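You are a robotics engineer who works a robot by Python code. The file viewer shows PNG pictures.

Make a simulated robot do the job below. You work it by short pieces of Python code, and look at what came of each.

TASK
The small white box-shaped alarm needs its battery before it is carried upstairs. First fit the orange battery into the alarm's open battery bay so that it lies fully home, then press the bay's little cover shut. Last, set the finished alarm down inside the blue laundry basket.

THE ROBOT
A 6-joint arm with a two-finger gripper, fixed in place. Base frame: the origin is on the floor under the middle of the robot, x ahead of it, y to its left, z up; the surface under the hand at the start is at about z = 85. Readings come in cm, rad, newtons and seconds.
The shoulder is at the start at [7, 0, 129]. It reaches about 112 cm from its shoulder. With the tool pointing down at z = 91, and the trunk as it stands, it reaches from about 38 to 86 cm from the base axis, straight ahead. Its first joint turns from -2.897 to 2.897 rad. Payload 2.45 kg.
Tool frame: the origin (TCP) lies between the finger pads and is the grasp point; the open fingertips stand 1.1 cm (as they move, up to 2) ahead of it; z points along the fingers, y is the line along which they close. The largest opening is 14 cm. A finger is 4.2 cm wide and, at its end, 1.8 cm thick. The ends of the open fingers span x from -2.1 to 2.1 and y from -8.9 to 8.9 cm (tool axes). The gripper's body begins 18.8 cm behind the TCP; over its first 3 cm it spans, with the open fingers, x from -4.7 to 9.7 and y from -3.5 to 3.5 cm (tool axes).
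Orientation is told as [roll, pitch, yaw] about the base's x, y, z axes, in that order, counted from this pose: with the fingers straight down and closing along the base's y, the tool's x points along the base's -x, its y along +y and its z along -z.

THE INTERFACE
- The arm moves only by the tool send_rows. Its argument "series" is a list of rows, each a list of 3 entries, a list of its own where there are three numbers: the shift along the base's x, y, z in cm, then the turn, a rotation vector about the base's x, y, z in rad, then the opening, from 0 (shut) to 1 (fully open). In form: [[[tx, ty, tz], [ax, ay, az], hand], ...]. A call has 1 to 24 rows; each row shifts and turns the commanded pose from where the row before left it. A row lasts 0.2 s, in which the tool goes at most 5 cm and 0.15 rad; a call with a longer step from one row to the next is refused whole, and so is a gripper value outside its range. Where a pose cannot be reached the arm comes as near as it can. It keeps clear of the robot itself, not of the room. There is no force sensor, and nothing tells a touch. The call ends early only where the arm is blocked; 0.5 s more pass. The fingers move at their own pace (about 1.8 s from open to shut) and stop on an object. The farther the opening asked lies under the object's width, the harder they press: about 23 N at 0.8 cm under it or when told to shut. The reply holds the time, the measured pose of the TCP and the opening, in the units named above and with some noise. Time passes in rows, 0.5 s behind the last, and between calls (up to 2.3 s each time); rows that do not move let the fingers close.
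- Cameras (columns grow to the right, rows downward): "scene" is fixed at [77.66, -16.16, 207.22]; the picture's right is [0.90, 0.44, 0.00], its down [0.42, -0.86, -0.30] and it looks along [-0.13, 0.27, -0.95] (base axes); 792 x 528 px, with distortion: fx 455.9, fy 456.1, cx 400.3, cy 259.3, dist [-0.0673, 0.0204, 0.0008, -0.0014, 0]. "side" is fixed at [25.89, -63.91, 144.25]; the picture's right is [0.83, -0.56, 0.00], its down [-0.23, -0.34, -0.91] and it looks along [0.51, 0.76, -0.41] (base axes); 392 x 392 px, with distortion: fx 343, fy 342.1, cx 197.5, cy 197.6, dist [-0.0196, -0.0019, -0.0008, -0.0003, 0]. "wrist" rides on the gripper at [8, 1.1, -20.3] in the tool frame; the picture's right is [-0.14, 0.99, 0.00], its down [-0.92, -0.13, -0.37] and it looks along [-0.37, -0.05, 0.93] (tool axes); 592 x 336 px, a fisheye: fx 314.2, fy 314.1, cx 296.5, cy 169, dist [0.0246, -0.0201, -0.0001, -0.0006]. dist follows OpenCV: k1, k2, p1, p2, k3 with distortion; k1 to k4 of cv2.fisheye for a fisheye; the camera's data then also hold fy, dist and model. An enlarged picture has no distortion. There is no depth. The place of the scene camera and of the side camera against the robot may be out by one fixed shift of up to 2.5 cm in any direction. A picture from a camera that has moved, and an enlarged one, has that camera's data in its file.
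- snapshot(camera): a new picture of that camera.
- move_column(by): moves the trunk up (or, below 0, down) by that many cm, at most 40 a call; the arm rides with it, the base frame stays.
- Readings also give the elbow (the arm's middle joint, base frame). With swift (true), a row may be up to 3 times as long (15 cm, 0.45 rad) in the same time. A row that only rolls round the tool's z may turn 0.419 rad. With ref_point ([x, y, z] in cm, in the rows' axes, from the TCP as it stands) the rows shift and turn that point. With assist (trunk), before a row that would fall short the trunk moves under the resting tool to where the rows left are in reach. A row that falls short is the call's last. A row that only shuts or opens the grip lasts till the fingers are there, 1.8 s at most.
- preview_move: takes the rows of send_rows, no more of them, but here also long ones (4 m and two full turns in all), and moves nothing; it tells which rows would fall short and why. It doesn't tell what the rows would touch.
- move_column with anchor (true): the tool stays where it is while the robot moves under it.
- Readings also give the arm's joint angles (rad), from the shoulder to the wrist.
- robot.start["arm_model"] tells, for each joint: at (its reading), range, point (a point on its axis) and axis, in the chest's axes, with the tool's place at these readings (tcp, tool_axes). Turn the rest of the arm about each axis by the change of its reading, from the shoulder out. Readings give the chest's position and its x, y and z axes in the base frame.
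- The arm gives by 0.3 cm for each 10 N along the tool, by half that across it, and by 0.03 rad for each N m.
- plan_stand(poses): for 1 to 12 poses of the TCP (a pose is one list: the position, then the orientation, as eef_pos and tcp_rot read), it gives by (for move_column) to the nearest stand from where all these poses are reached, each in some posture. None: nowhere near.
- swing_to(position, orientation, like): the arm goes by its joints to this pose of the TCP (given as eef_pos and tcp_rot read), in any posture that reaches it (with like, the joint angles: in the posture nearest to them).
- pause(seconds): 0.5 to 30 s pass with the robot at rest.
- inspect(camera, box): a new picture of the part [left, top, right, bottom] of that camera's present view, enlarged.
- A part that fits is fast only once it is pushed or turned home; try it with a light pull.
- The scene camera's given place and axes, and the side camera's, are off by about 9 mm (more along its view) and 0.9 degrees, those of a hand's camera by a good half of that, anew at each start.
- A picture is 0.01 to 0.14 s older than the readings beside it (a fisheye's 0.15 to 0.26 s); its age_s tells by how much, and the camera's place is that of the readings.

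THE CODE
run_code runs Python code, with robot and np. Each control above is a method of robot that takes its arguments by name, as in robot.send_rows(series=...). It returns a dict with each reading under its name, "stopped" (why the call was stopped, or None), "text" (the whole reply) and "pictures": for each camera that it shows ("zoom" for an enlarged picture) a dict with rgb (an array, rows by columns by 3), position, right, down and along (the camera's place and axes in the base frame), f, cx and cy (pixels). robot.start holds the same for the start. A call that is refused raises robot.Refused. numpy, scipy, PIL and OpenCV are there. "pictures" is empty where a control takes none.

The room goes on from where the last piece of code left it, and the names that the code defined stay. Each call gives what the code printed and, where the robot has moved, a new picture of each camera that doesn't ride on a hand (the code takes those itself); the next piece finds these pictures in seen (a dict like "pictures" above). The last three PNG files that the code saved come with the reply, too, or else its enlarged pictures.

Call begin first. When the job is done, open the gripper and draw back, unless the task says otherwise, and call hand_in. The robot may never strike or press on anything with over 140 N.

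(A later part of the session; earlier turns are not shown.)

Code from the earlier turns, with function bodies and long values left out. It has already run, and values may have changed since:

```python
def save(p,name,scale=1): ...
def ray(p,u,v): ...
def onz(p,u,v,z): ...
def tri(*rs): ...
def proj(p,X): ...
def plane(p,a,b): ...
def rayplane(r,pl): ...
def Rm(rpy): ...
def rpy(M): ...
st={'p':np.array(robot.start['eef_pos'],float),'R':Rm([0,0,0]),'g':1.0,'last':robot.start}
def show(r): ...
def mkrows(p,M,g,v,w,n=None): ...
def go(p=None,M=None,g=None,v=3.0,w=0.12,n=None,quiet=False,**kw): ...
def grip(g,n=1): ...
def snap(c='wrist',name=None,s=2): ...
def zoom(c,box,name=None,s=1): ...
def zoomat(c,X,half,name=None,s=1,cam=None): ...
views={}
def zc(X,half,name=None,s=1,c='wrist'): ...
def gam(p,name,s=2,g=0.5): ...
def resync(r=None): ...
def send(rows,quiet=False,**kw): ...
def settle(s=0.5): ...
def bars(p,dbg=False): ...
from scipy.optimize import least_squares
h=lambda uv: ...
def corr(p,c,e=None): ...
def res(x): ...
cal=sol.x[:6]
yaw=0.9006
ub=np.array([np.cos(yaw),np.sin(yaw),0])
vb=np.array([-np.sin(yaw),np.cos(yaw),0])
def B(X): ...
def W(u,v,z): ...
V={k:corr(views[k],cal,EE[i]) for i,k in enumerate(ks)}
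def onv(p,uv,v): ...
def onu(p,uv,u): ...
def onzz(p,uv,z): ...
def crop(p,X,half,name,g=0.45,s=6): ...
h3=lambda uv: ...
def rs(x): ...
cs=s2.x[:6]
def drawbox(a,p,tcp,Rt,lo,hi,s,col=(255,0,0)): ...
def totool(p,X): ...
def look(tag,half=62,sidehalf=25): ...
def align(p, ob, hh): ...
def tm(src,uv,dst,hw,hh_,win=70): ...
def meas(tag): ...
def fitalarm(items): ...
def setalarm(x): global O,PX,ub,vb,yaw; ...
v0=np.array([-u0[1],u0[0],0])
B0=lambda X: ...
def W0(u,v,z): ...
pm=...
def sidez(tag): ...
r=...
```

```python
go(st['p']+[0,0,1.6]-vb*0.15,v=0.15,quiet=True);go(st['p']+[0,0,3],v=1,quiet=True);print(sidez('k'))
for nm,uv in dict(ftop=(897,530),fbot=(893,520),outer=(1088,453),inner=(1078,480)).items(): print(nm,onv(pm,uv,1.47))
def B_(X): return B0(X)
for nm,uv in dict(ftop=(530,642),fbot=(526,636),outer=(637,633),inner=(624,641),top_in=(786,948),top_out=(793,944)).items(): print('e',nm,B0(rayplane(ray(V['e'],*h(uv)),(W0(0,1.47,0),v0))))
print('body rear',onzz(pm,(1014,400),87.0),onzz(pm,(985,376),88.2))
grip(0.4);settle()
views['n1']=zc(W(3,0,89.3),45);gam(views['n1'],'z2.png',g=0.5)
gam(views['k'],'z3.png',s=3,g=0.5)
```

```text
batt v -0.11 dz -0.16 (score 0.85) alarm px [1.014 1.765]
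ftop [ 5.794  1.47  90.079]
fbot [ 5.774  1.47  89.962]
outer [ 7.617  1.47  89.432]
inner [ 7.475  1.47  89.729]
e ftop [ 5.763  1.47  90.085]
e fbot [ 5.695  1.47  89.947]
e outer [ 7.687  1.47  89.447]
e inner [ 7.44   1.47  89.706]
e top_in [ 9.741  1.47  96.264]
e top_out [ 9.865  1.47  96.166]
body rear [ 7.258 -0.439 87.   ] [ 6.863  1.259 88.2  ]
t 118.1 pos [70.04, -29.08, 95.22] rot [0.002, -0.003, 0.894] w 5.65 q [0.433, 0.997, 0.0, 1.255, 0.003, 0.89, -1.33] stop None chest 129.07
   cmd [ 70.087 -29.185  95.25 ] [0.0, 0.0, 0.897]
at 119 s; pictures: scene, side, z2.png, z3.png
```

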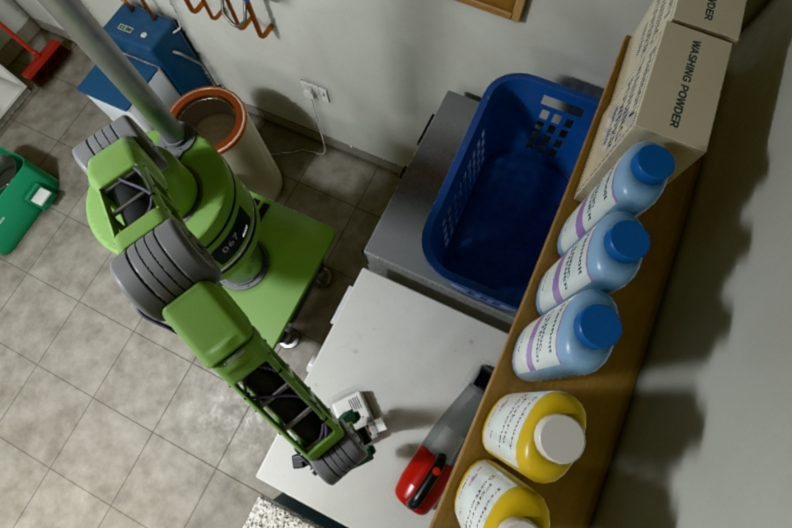

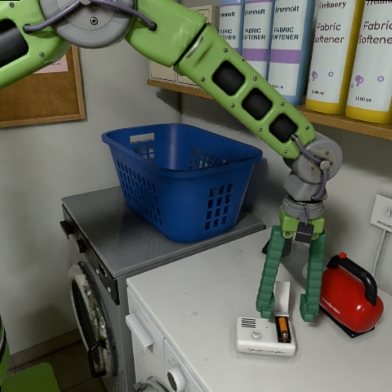

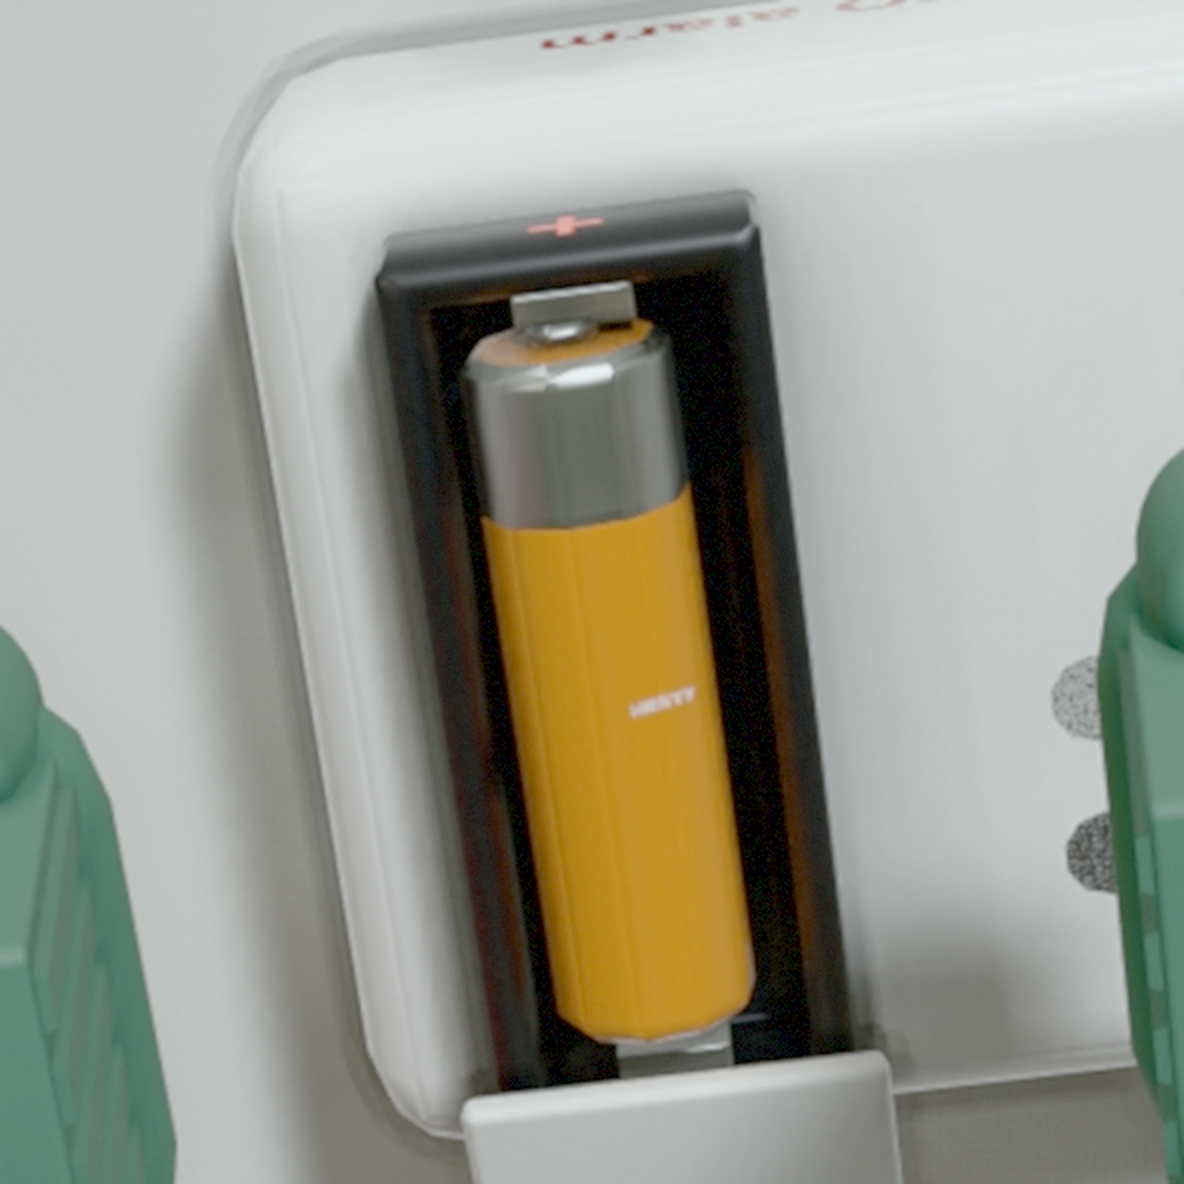

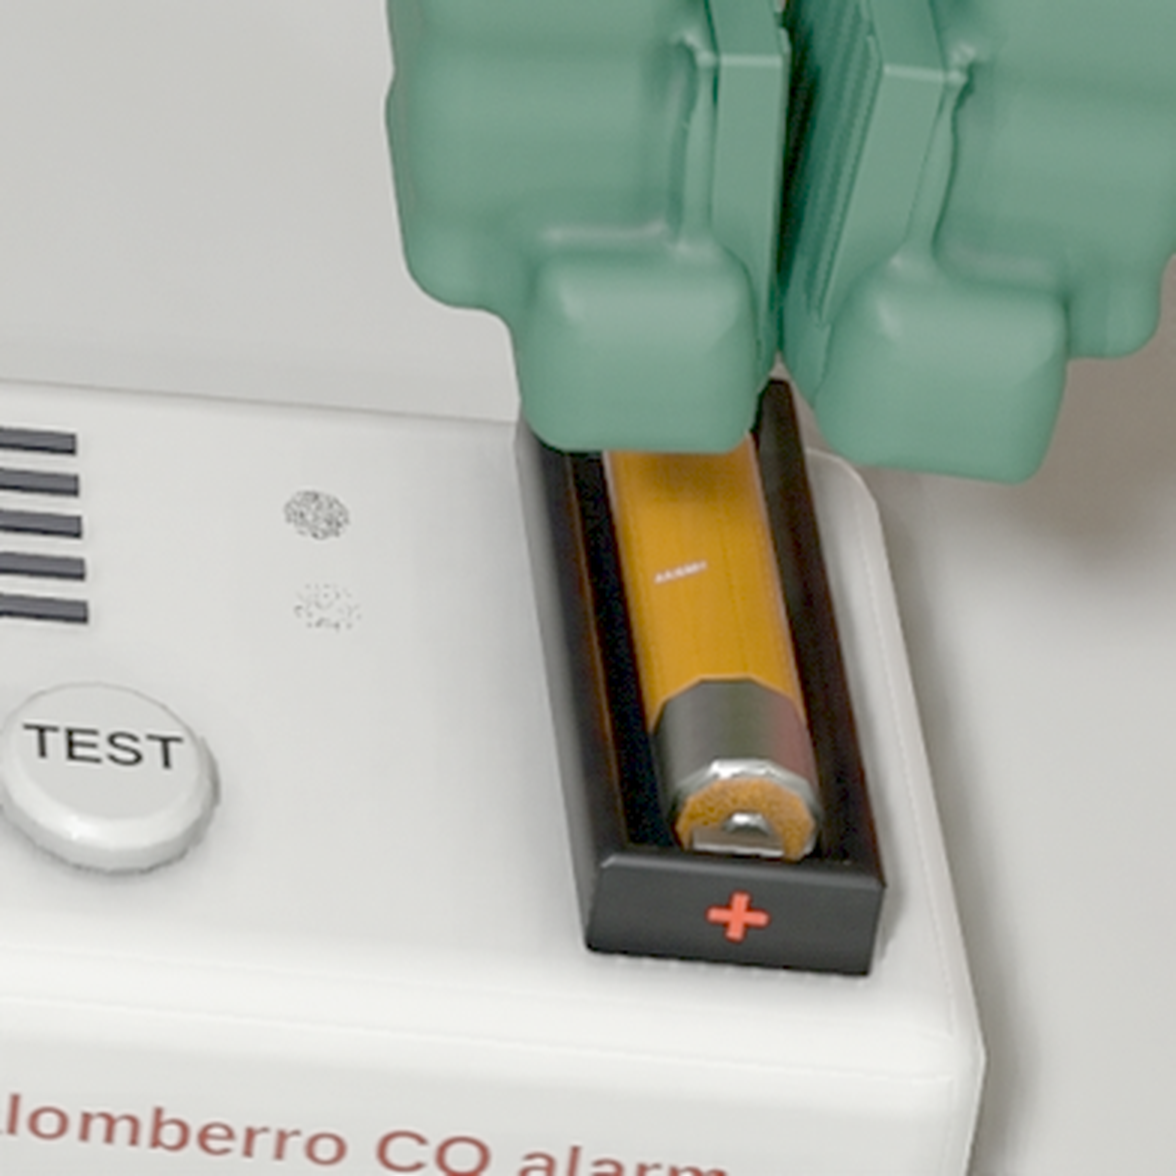

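```python
go(st['p']+[0,0,6],quiet=True);grip(0.6)
go(W(6.6,0.8,101.2),[0,0,yaw-np.pi/2],quiet=True)
go(W(6.6,0.8,96.9),v=0.8,quiet=True);show(settle())
def prof(tag,name):
    views[tag]=zc(W(6.0,1,91.5),70);gam(views[tag],name,g=0.7)
    views[tag+'s']=zoom('side',[245,275,320,350])
prof('h0','z1.png');gam(views['h0s'],'z3.png',s=3,g=0.7)
```

```text
t 120.4 pos [70.0, -28.99, 101.33] rot [0.0, -0.003, 0.894] w 8.43 q [0.433, 0.911, 0.0, 1.251, 0.003, 0.979, -1.33] stop None chest 129.07
   cmd [ 70.087 -29.185 101.25 ] [0.0, 0.0, 0.897]
t 125.9 pos [71.82, -25.52, 96.84] rot [-0.003, -0.006, -0.668] w 8.43 q [0.375, 0.974, 0.0, 1.251, -0.003, 0.911, 0.297] stop None chest 129.07
at 126 s; pictures: scene, side, z1.png, z3.png
```

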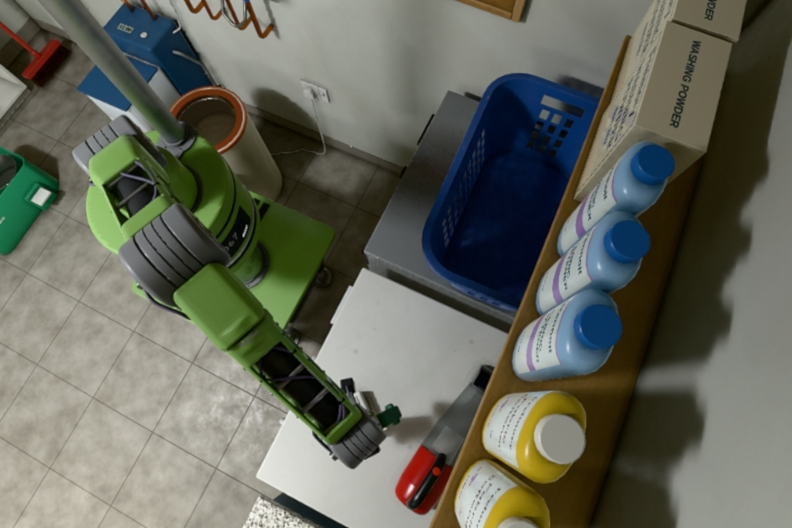

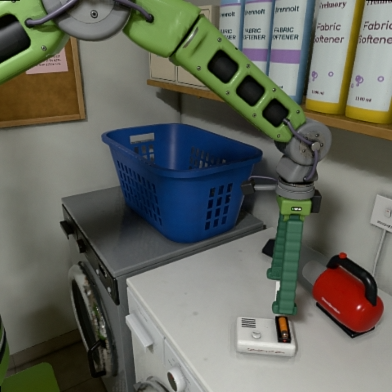

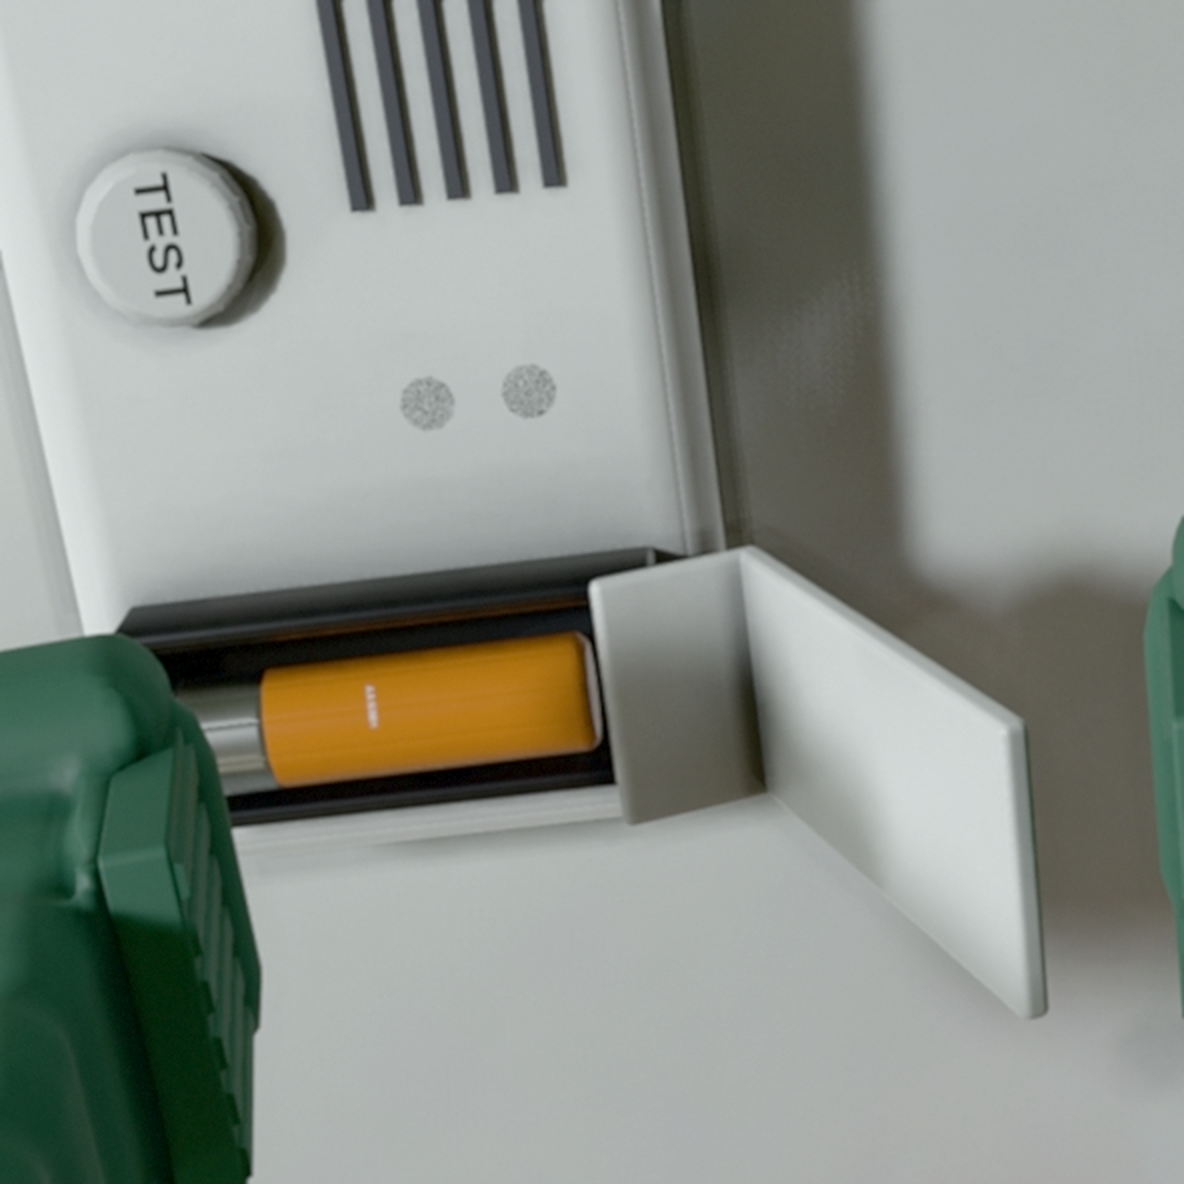

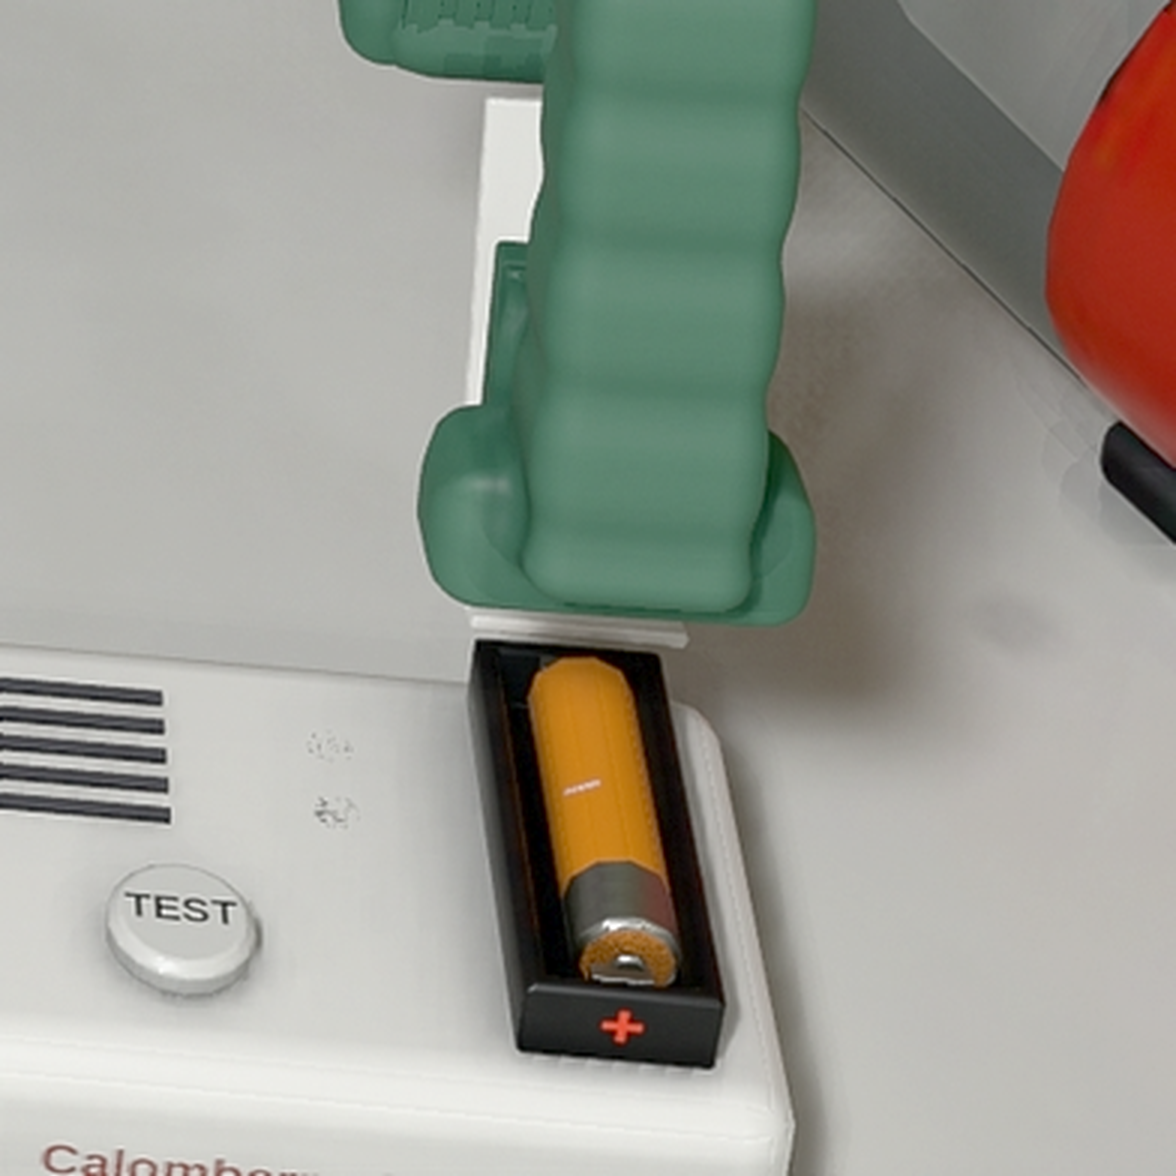

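```python
p0=st['p'].copy()
go(W(4.0,0.8,96.9),v=0.2,quiet=True);settle()
prof('h1','z1.png')
go(p0,v=0.6,quiet=True);settle()
prof('h2','z2.png');gam(views['h2s'],'z3.png',s=3,g=0.7)
```

```text
at 131 s; pictures: scene, side, z1.png, z2.png, z3.png
```

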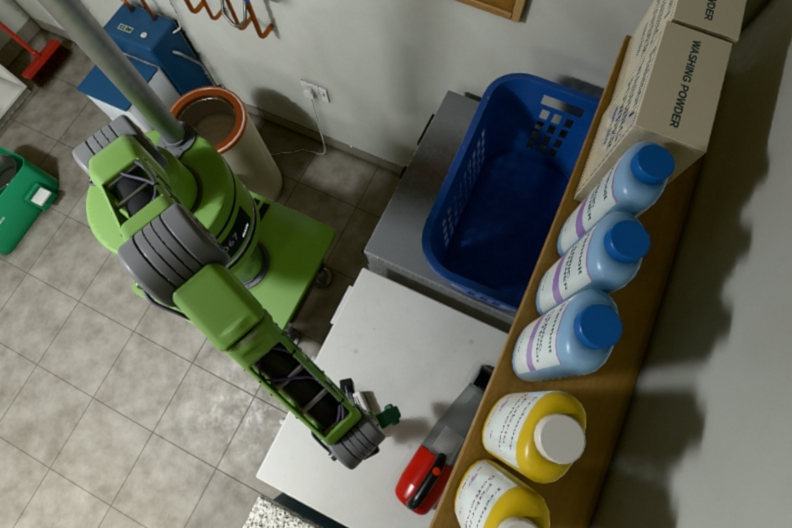

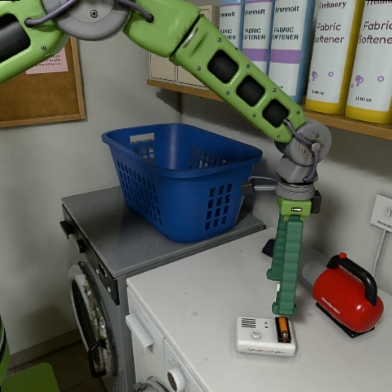

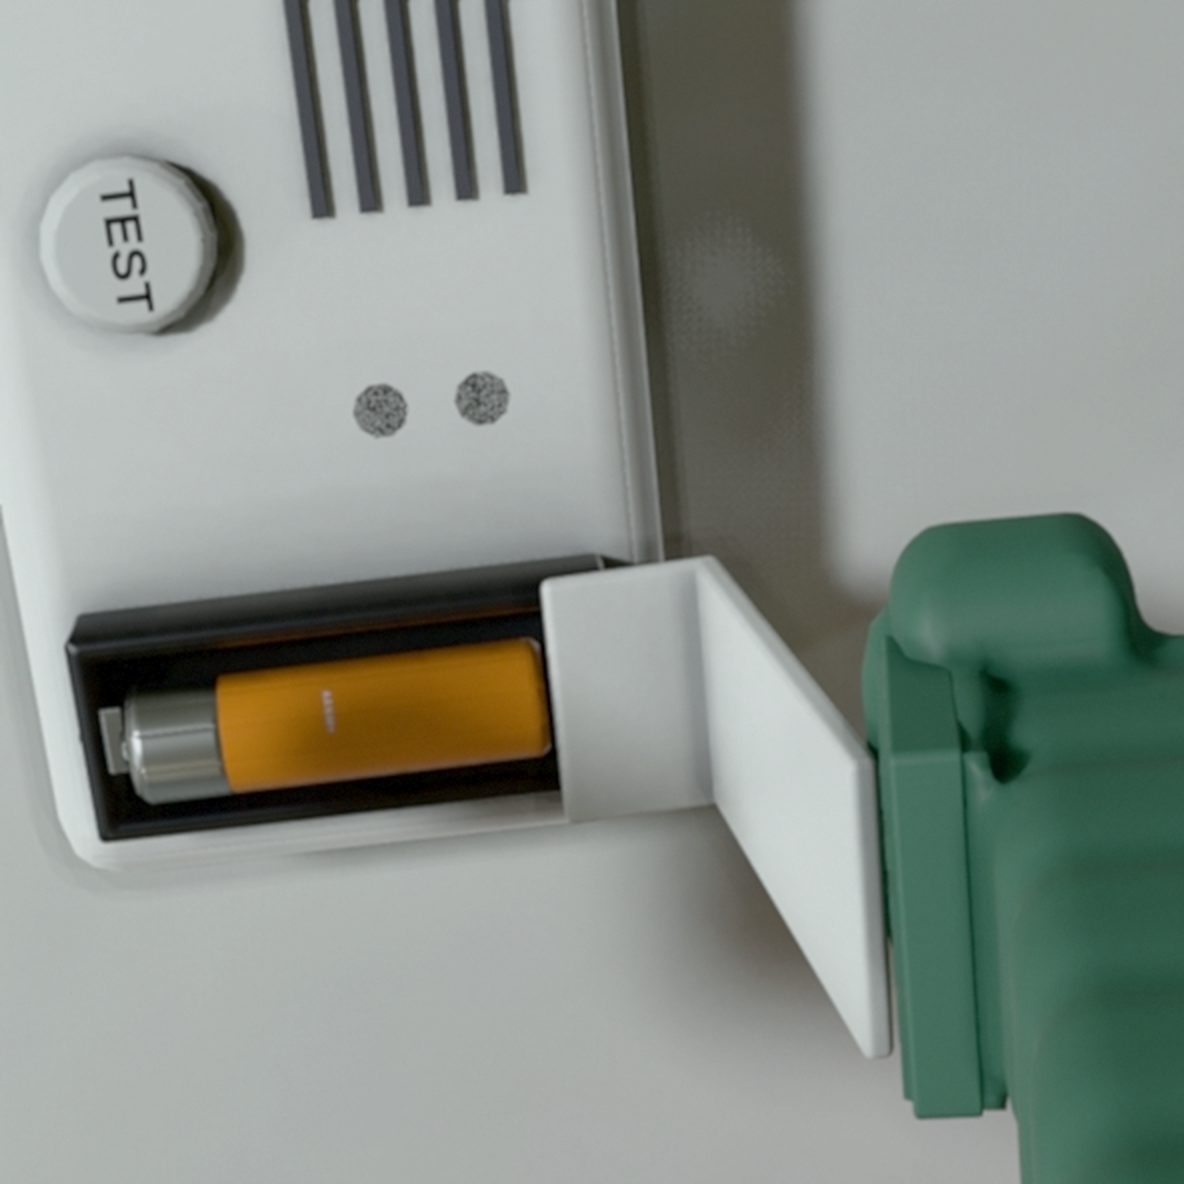

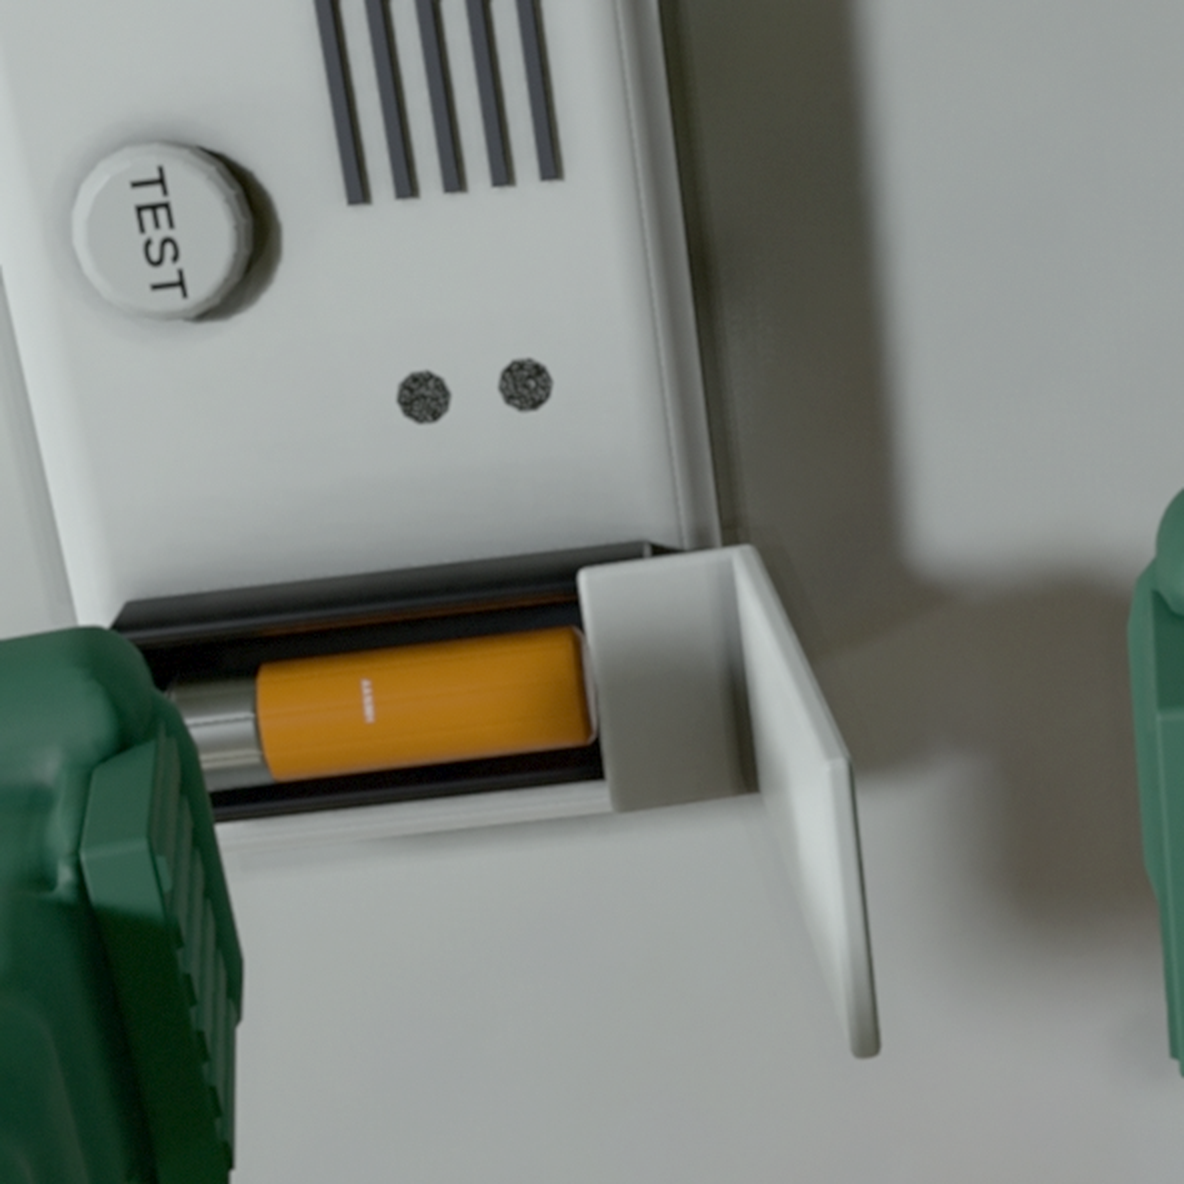

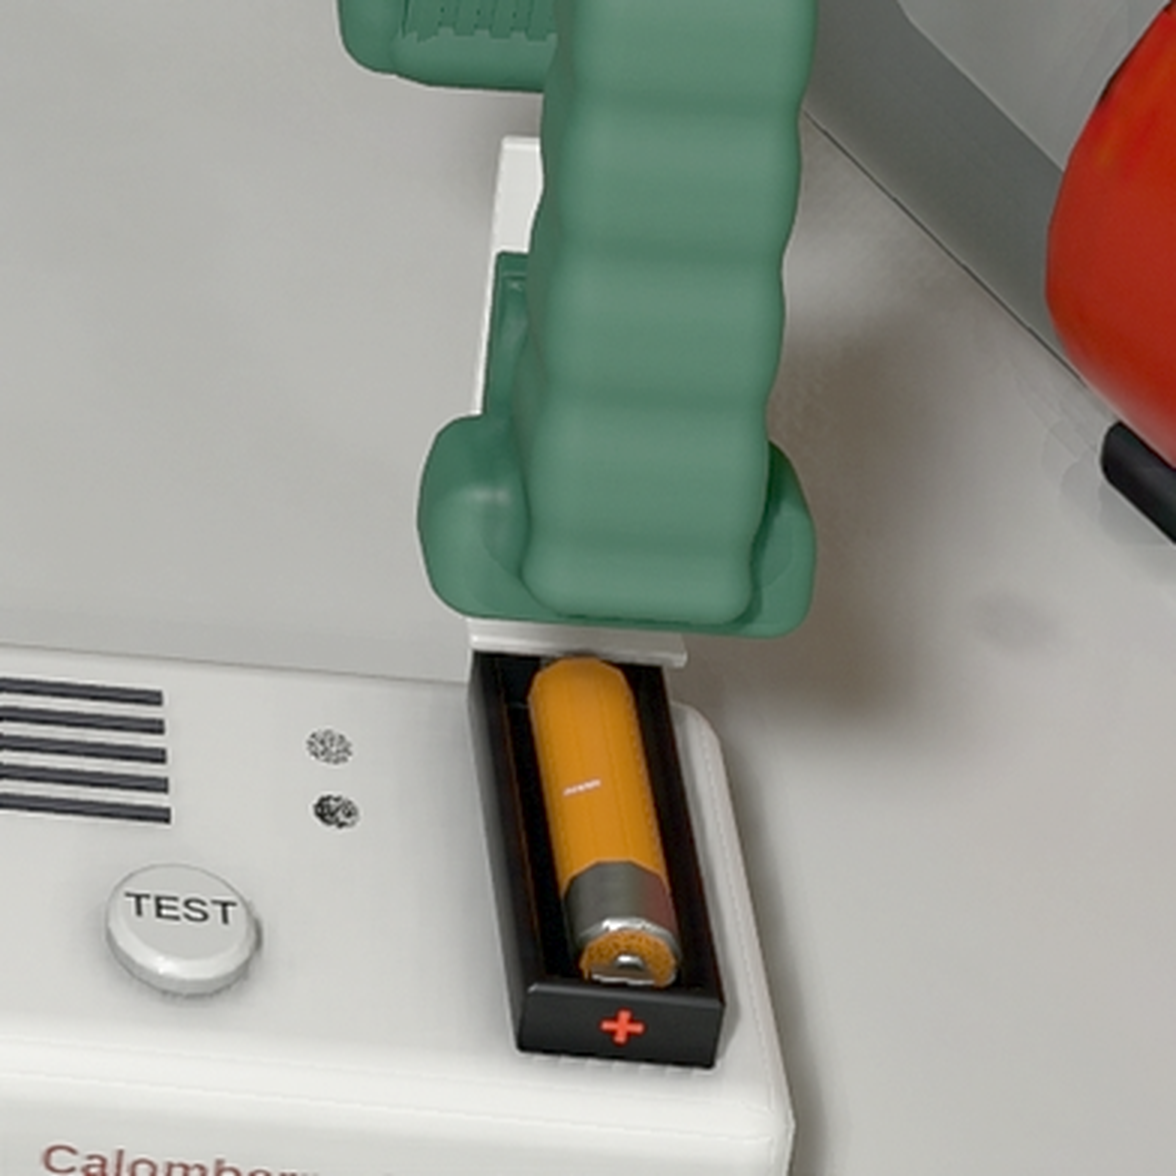

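```python
def arc(th,rad,H=(6.95,89.5)): return H[0]-rad*np.cos(th),H[1]+rad*np.sin(th)
go(W(4.0,0.8,96.9),v=0.6,quiet=True)
go(W(0.9,0.8,96.6),v=0.2,quiet=True)
go(W(2.5,0.8,97.5),v=0.6,quiet=True)
go(W(4.5,5,97.5),v=1,quiet=True);settle()
prof('h3','z2.png');gam(views['h3s'],'z3.png',s=3,g=0.7)
```

```text
at 140 s; pictures: scene, side, z2.png, z3.png
```

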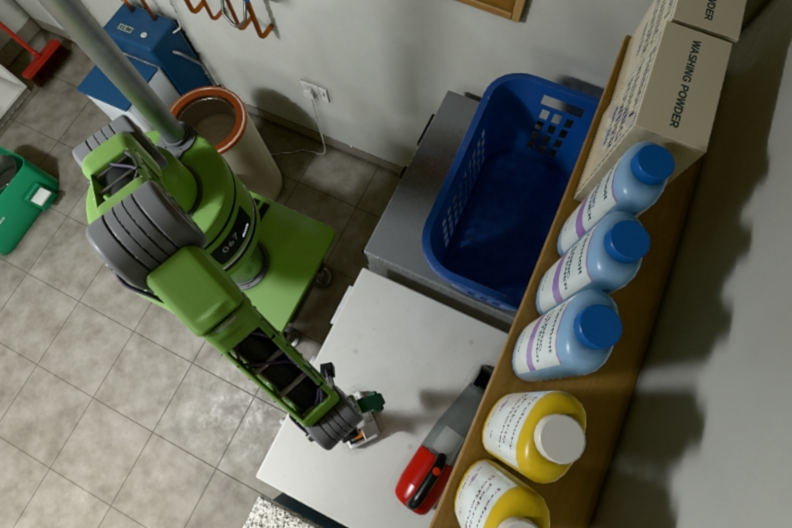

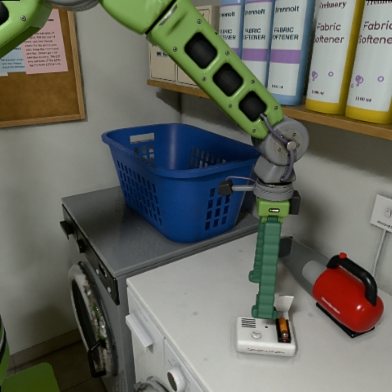

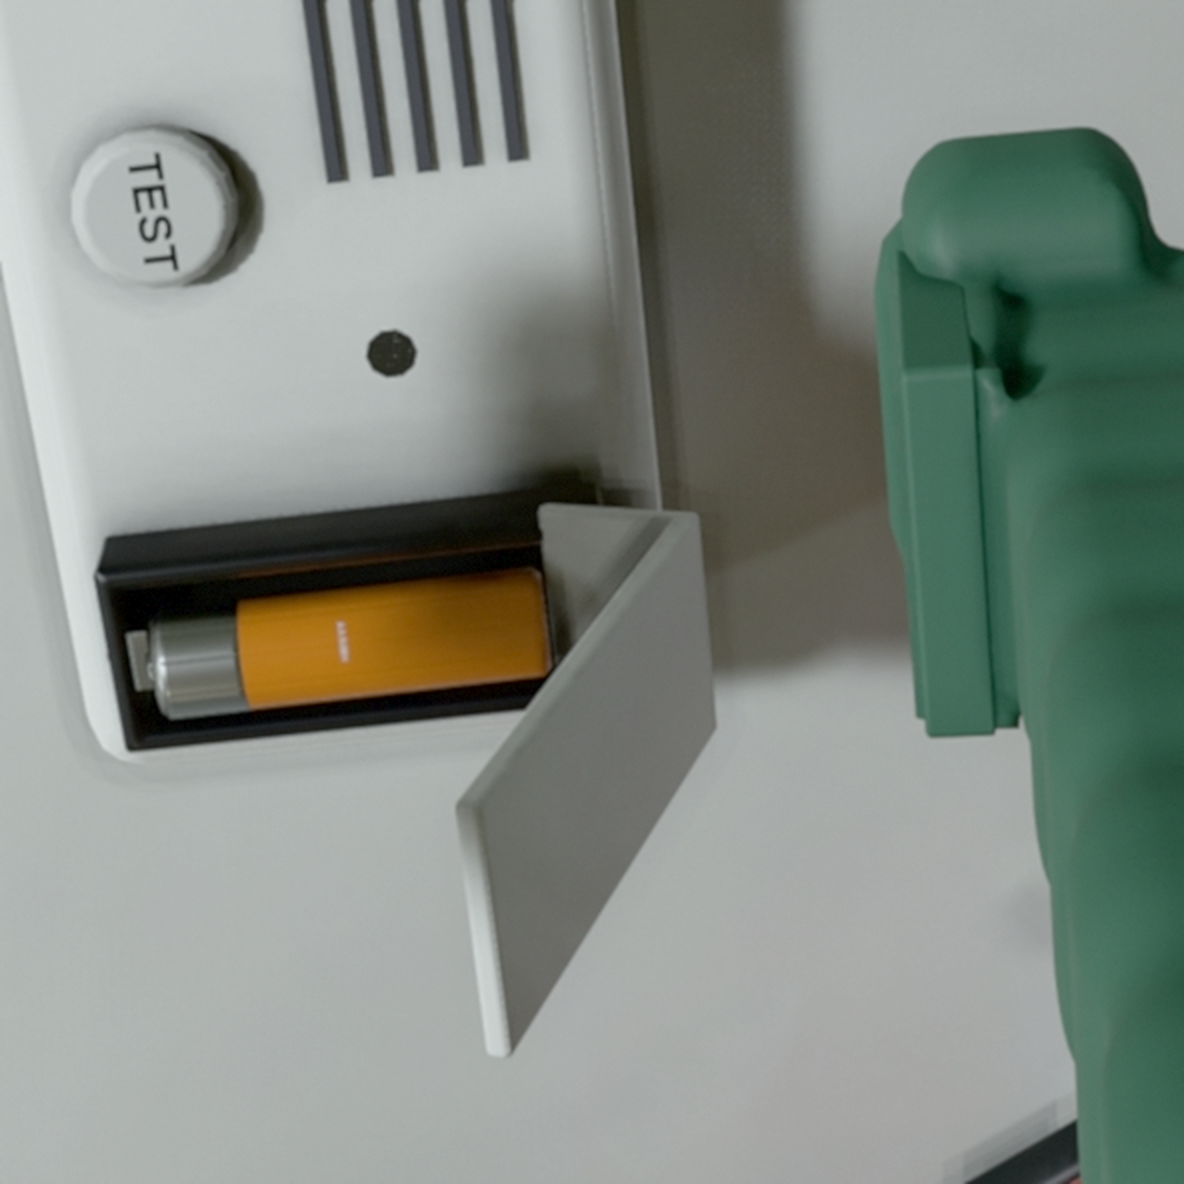

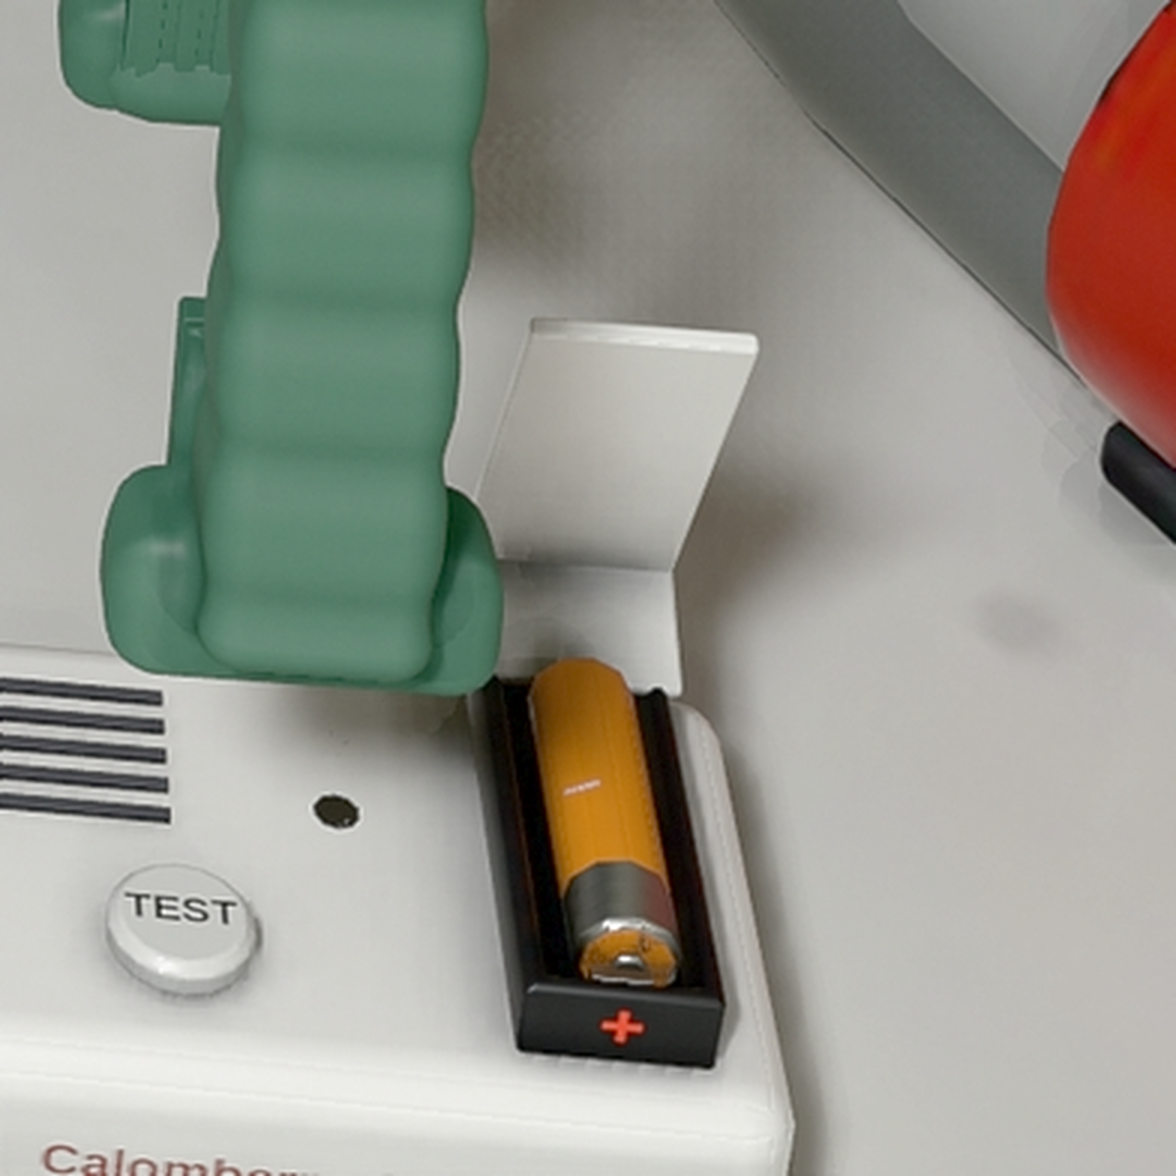

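```python
ps3=corr(views['h3s'],cs)
x=fitalarm([(ps3,dict(PT=(529,988),PO=(722,1001),G1b=(162,698),G5b=(171,815)),h3)]);setalarm(x)
ph=align(corr(views['h3'],cal),dict(PC=(137,661),PT=(99,576),PO=(129,748),G1b=(518,160),G5b=(338,181)),h)
LTn,e=tri(ray(ph,*h((466,806))),ray(ps3,*h3((532,325))));print('LT',B(LTn),e)
LOn,e=tri(ray(ph,*h((497,1053))),ray(ps3,*h3((757,343))));print('LO',B(LOn),e)
oc=onv(ph,(698,513),1.49);print('outer',oc,'inner',onv(ph,(671,519),1.49),'flange end',onv(ph,(541,508),1.49))
inn=B(rayplane(ray(ps3,*h3((674,573))),(W(0,-1.49,0),vb)));print('inner side',inn)
X,e=tri(ray(ph,*h((343,642))),ray(ps3,*h3((582,787))));print('text',B(X),e)
A0=np.array([[9.79,96.15],[7.65,89.44],[7.46,89.71],[5.75,90.03]])
f_=onv(ph,(541,508),1.49);i_=onv(ph,(671,519),1.49)
A1=np.array([(B(LTn)+B(LOn))[[0,2]]/2,oc[[0,2]],i_[[0,2]],f_[[0,2]]])
def rot(P,H,t): c,s=np.cos(t),np.sin(t);return H+(P-H)@np.array([[c,s],[-s,c]])
s=least_squares(lambda x:(rot(A0,x[:2],x[2])-A1).ravel(),[7,89.5,0.6]);print(s.x,s.fun)
Hh=s.x[:2];print('closed',rot(A0,Hh,np.radians(109.7)))
```

```text
alarm [ 68.26  -31.431   0.894] res [ 0.536 -0.437  0.271  0.874 -0.309 -0.145 -0.552 -0.434]
shift [0.061 0.07 ] res [ 2.069 -0.175 -0.736 -0.031 -0.137  0.679 -0.525 -0.45  -0.617  0.007]
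LT [ 4.578  1.466 96.424] [0.027089418551044513, 0.02708941855104796]
LO [ 4.562 -1.479 96.423] [0.011006388507015328, 0.011006388507055879]
outer [ 7.549  1.49  90.024] inner [ 7.211  1.49  90.112] flange end [ 5.661  1.49  89.323]
inner side [ 7.105 -1.49  90.144]
text [ 3.016  0.265 89.935] [0.015615409585602558, 0.015615409585620901]
[ 6.776 89.57   0.737] [ 0.014  0.044 -0.038  0.038 -0.023  0.021  0.047 -0.103]
closed [[-0.435 90.19 ]
 [ 6.604 90.437]
 [ 6.414 90.167]
 [ 6.689 88.45 ]]
at 140 s; pictures: none, as the robot has not moved
```

```python
go(W(6.0,5,100),g=0.36,v=1.5,quiet=True);grip(0.36)
go(W(5.9,0.3,100),v=1.5,quiet=True)
go(W(5.9,0.3,97.4),v=0.6,quiet=True)
go(W(11.3,0.3,97.4),v=0.25,quiet=True)
go(W(10.3,0.3,97.6),v=0.5,quiet=True)
go(W(10.3,0.3,101),v=1,quiet=True)
go(W(2.0,0,101.5),[0,0,yaw],quiet=True);grip(0.0)
views['o1s']=zoom('side',[245,275,320,350]);gam(views['o1s'],'z3.png',s=3,g=0.7)
```

```text
t 140.9 pos [68.16, -23.43, 99.95] rot [-0.003, -0.005, -0.677] w 5.02 q [0.365, 0.838, 0.0, 1.44, -0.005, 0.859, 0.316] stop None chest 129.07
   cmd [ 68.121 -23.622 100.   ] [0.0, 0.0, -0.673]
t 154.8 pos [69.52, -29.99, 101.42] rot [-0.005, -0.005, 0.89] w 0.0 q [0.449, 0.901, 0.0, 1.265, 0.005, 0.97, -1.34] stop None chest 129.07
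   cmd [ 69.513 -29.872 101.5  ] [0.0, 0.0, 0.894]
at 155 s; pictures: scene, side, z3.png
```

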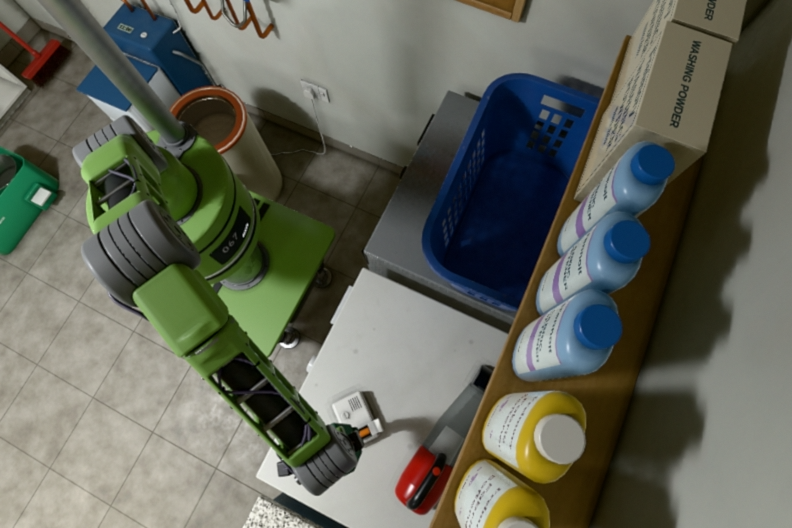

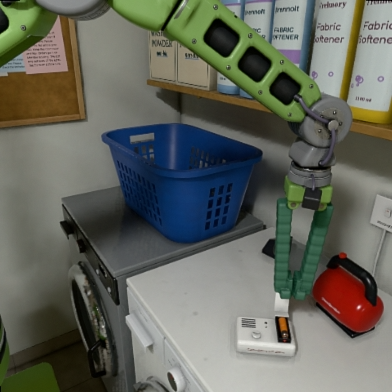

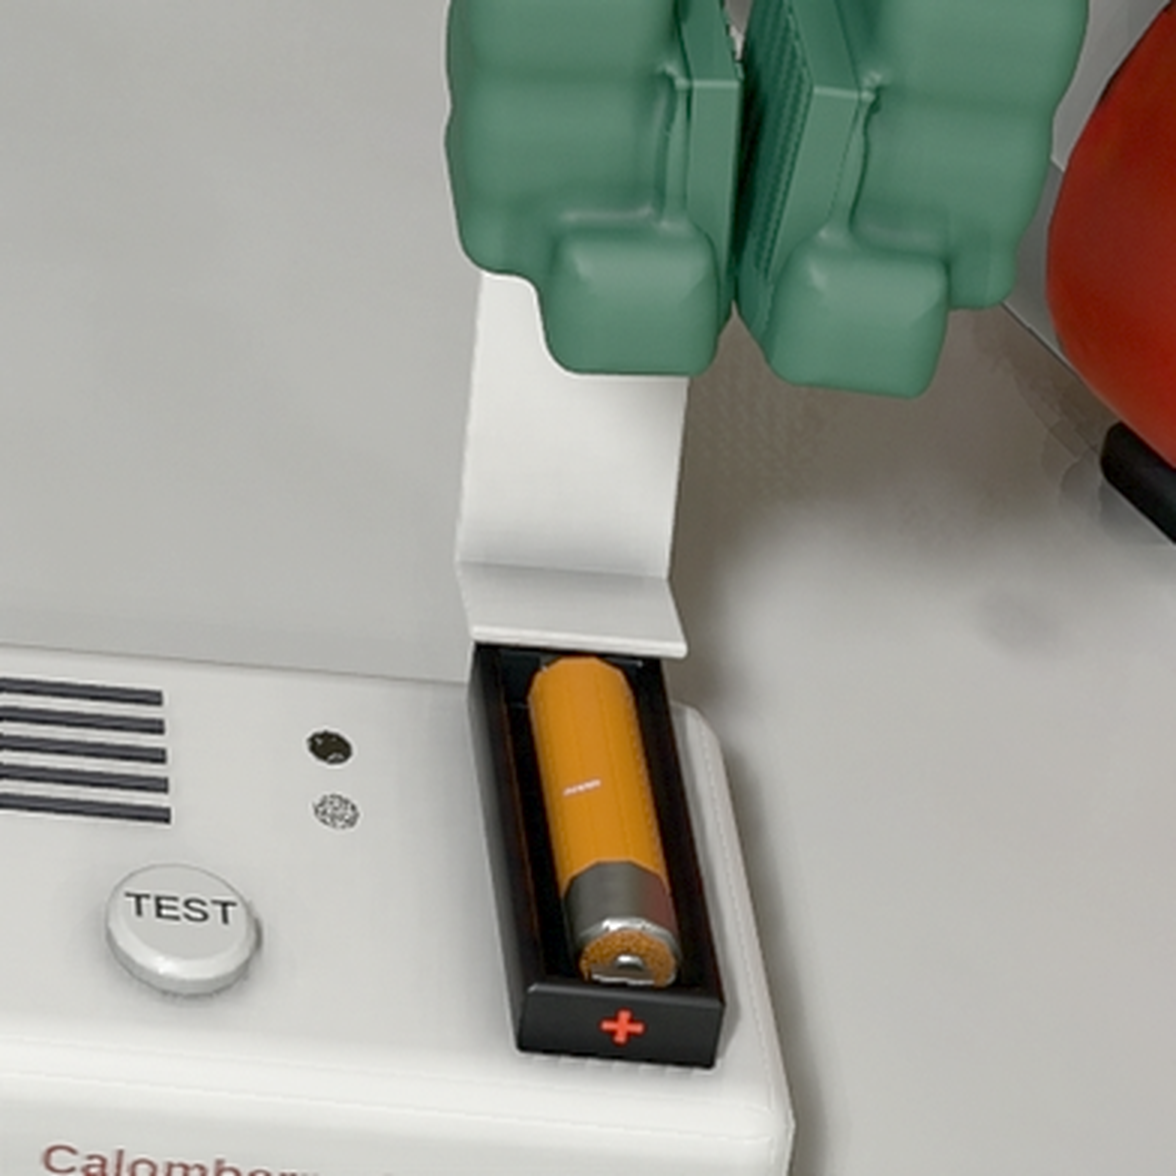

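```python
go(W(2.75,-0.05,95),v=1.5,quiet=True)
go(W(2.75,-0.05,92.5),v=0.5,quiet=True);print(sidez('k'))
r=go(W(2.75,-0.05,91.8),v=0.1,quiet=True);print(B(r['eef_pos']),sidez('k'))
for i in range(2):
    r=go(st['p']+ub*0.1+vb*0.05,v=0.05,quiet=True);print(B(st['p']),B(r['eef_pos']),sidez('k'))
p=look('k6')
```

```text
batt v -0.11 dz -0.16 (score 0.85) alarm px [1.011 1.767]
[ 2.696 -0.066 91.84 ] batt v -0.11 dz -0.16 (score 0.78) alarm px [1.023 1.779]
[ 2.85 -0.   91.8 ] [ 2.806 -0.106 91.91 ] batt v -0.09 dz -0.10 (score 0.79) alarm px [1.065 1.711]
[ 2.95  0.05 91.8 ] [ 2.933  0.151 91.87 ] batt v -0.01 dz 0.03 (score 0.83) alarm px [1.07  1.672]
at 161 s; pictures: scene, side, z2.png, z3.png
```

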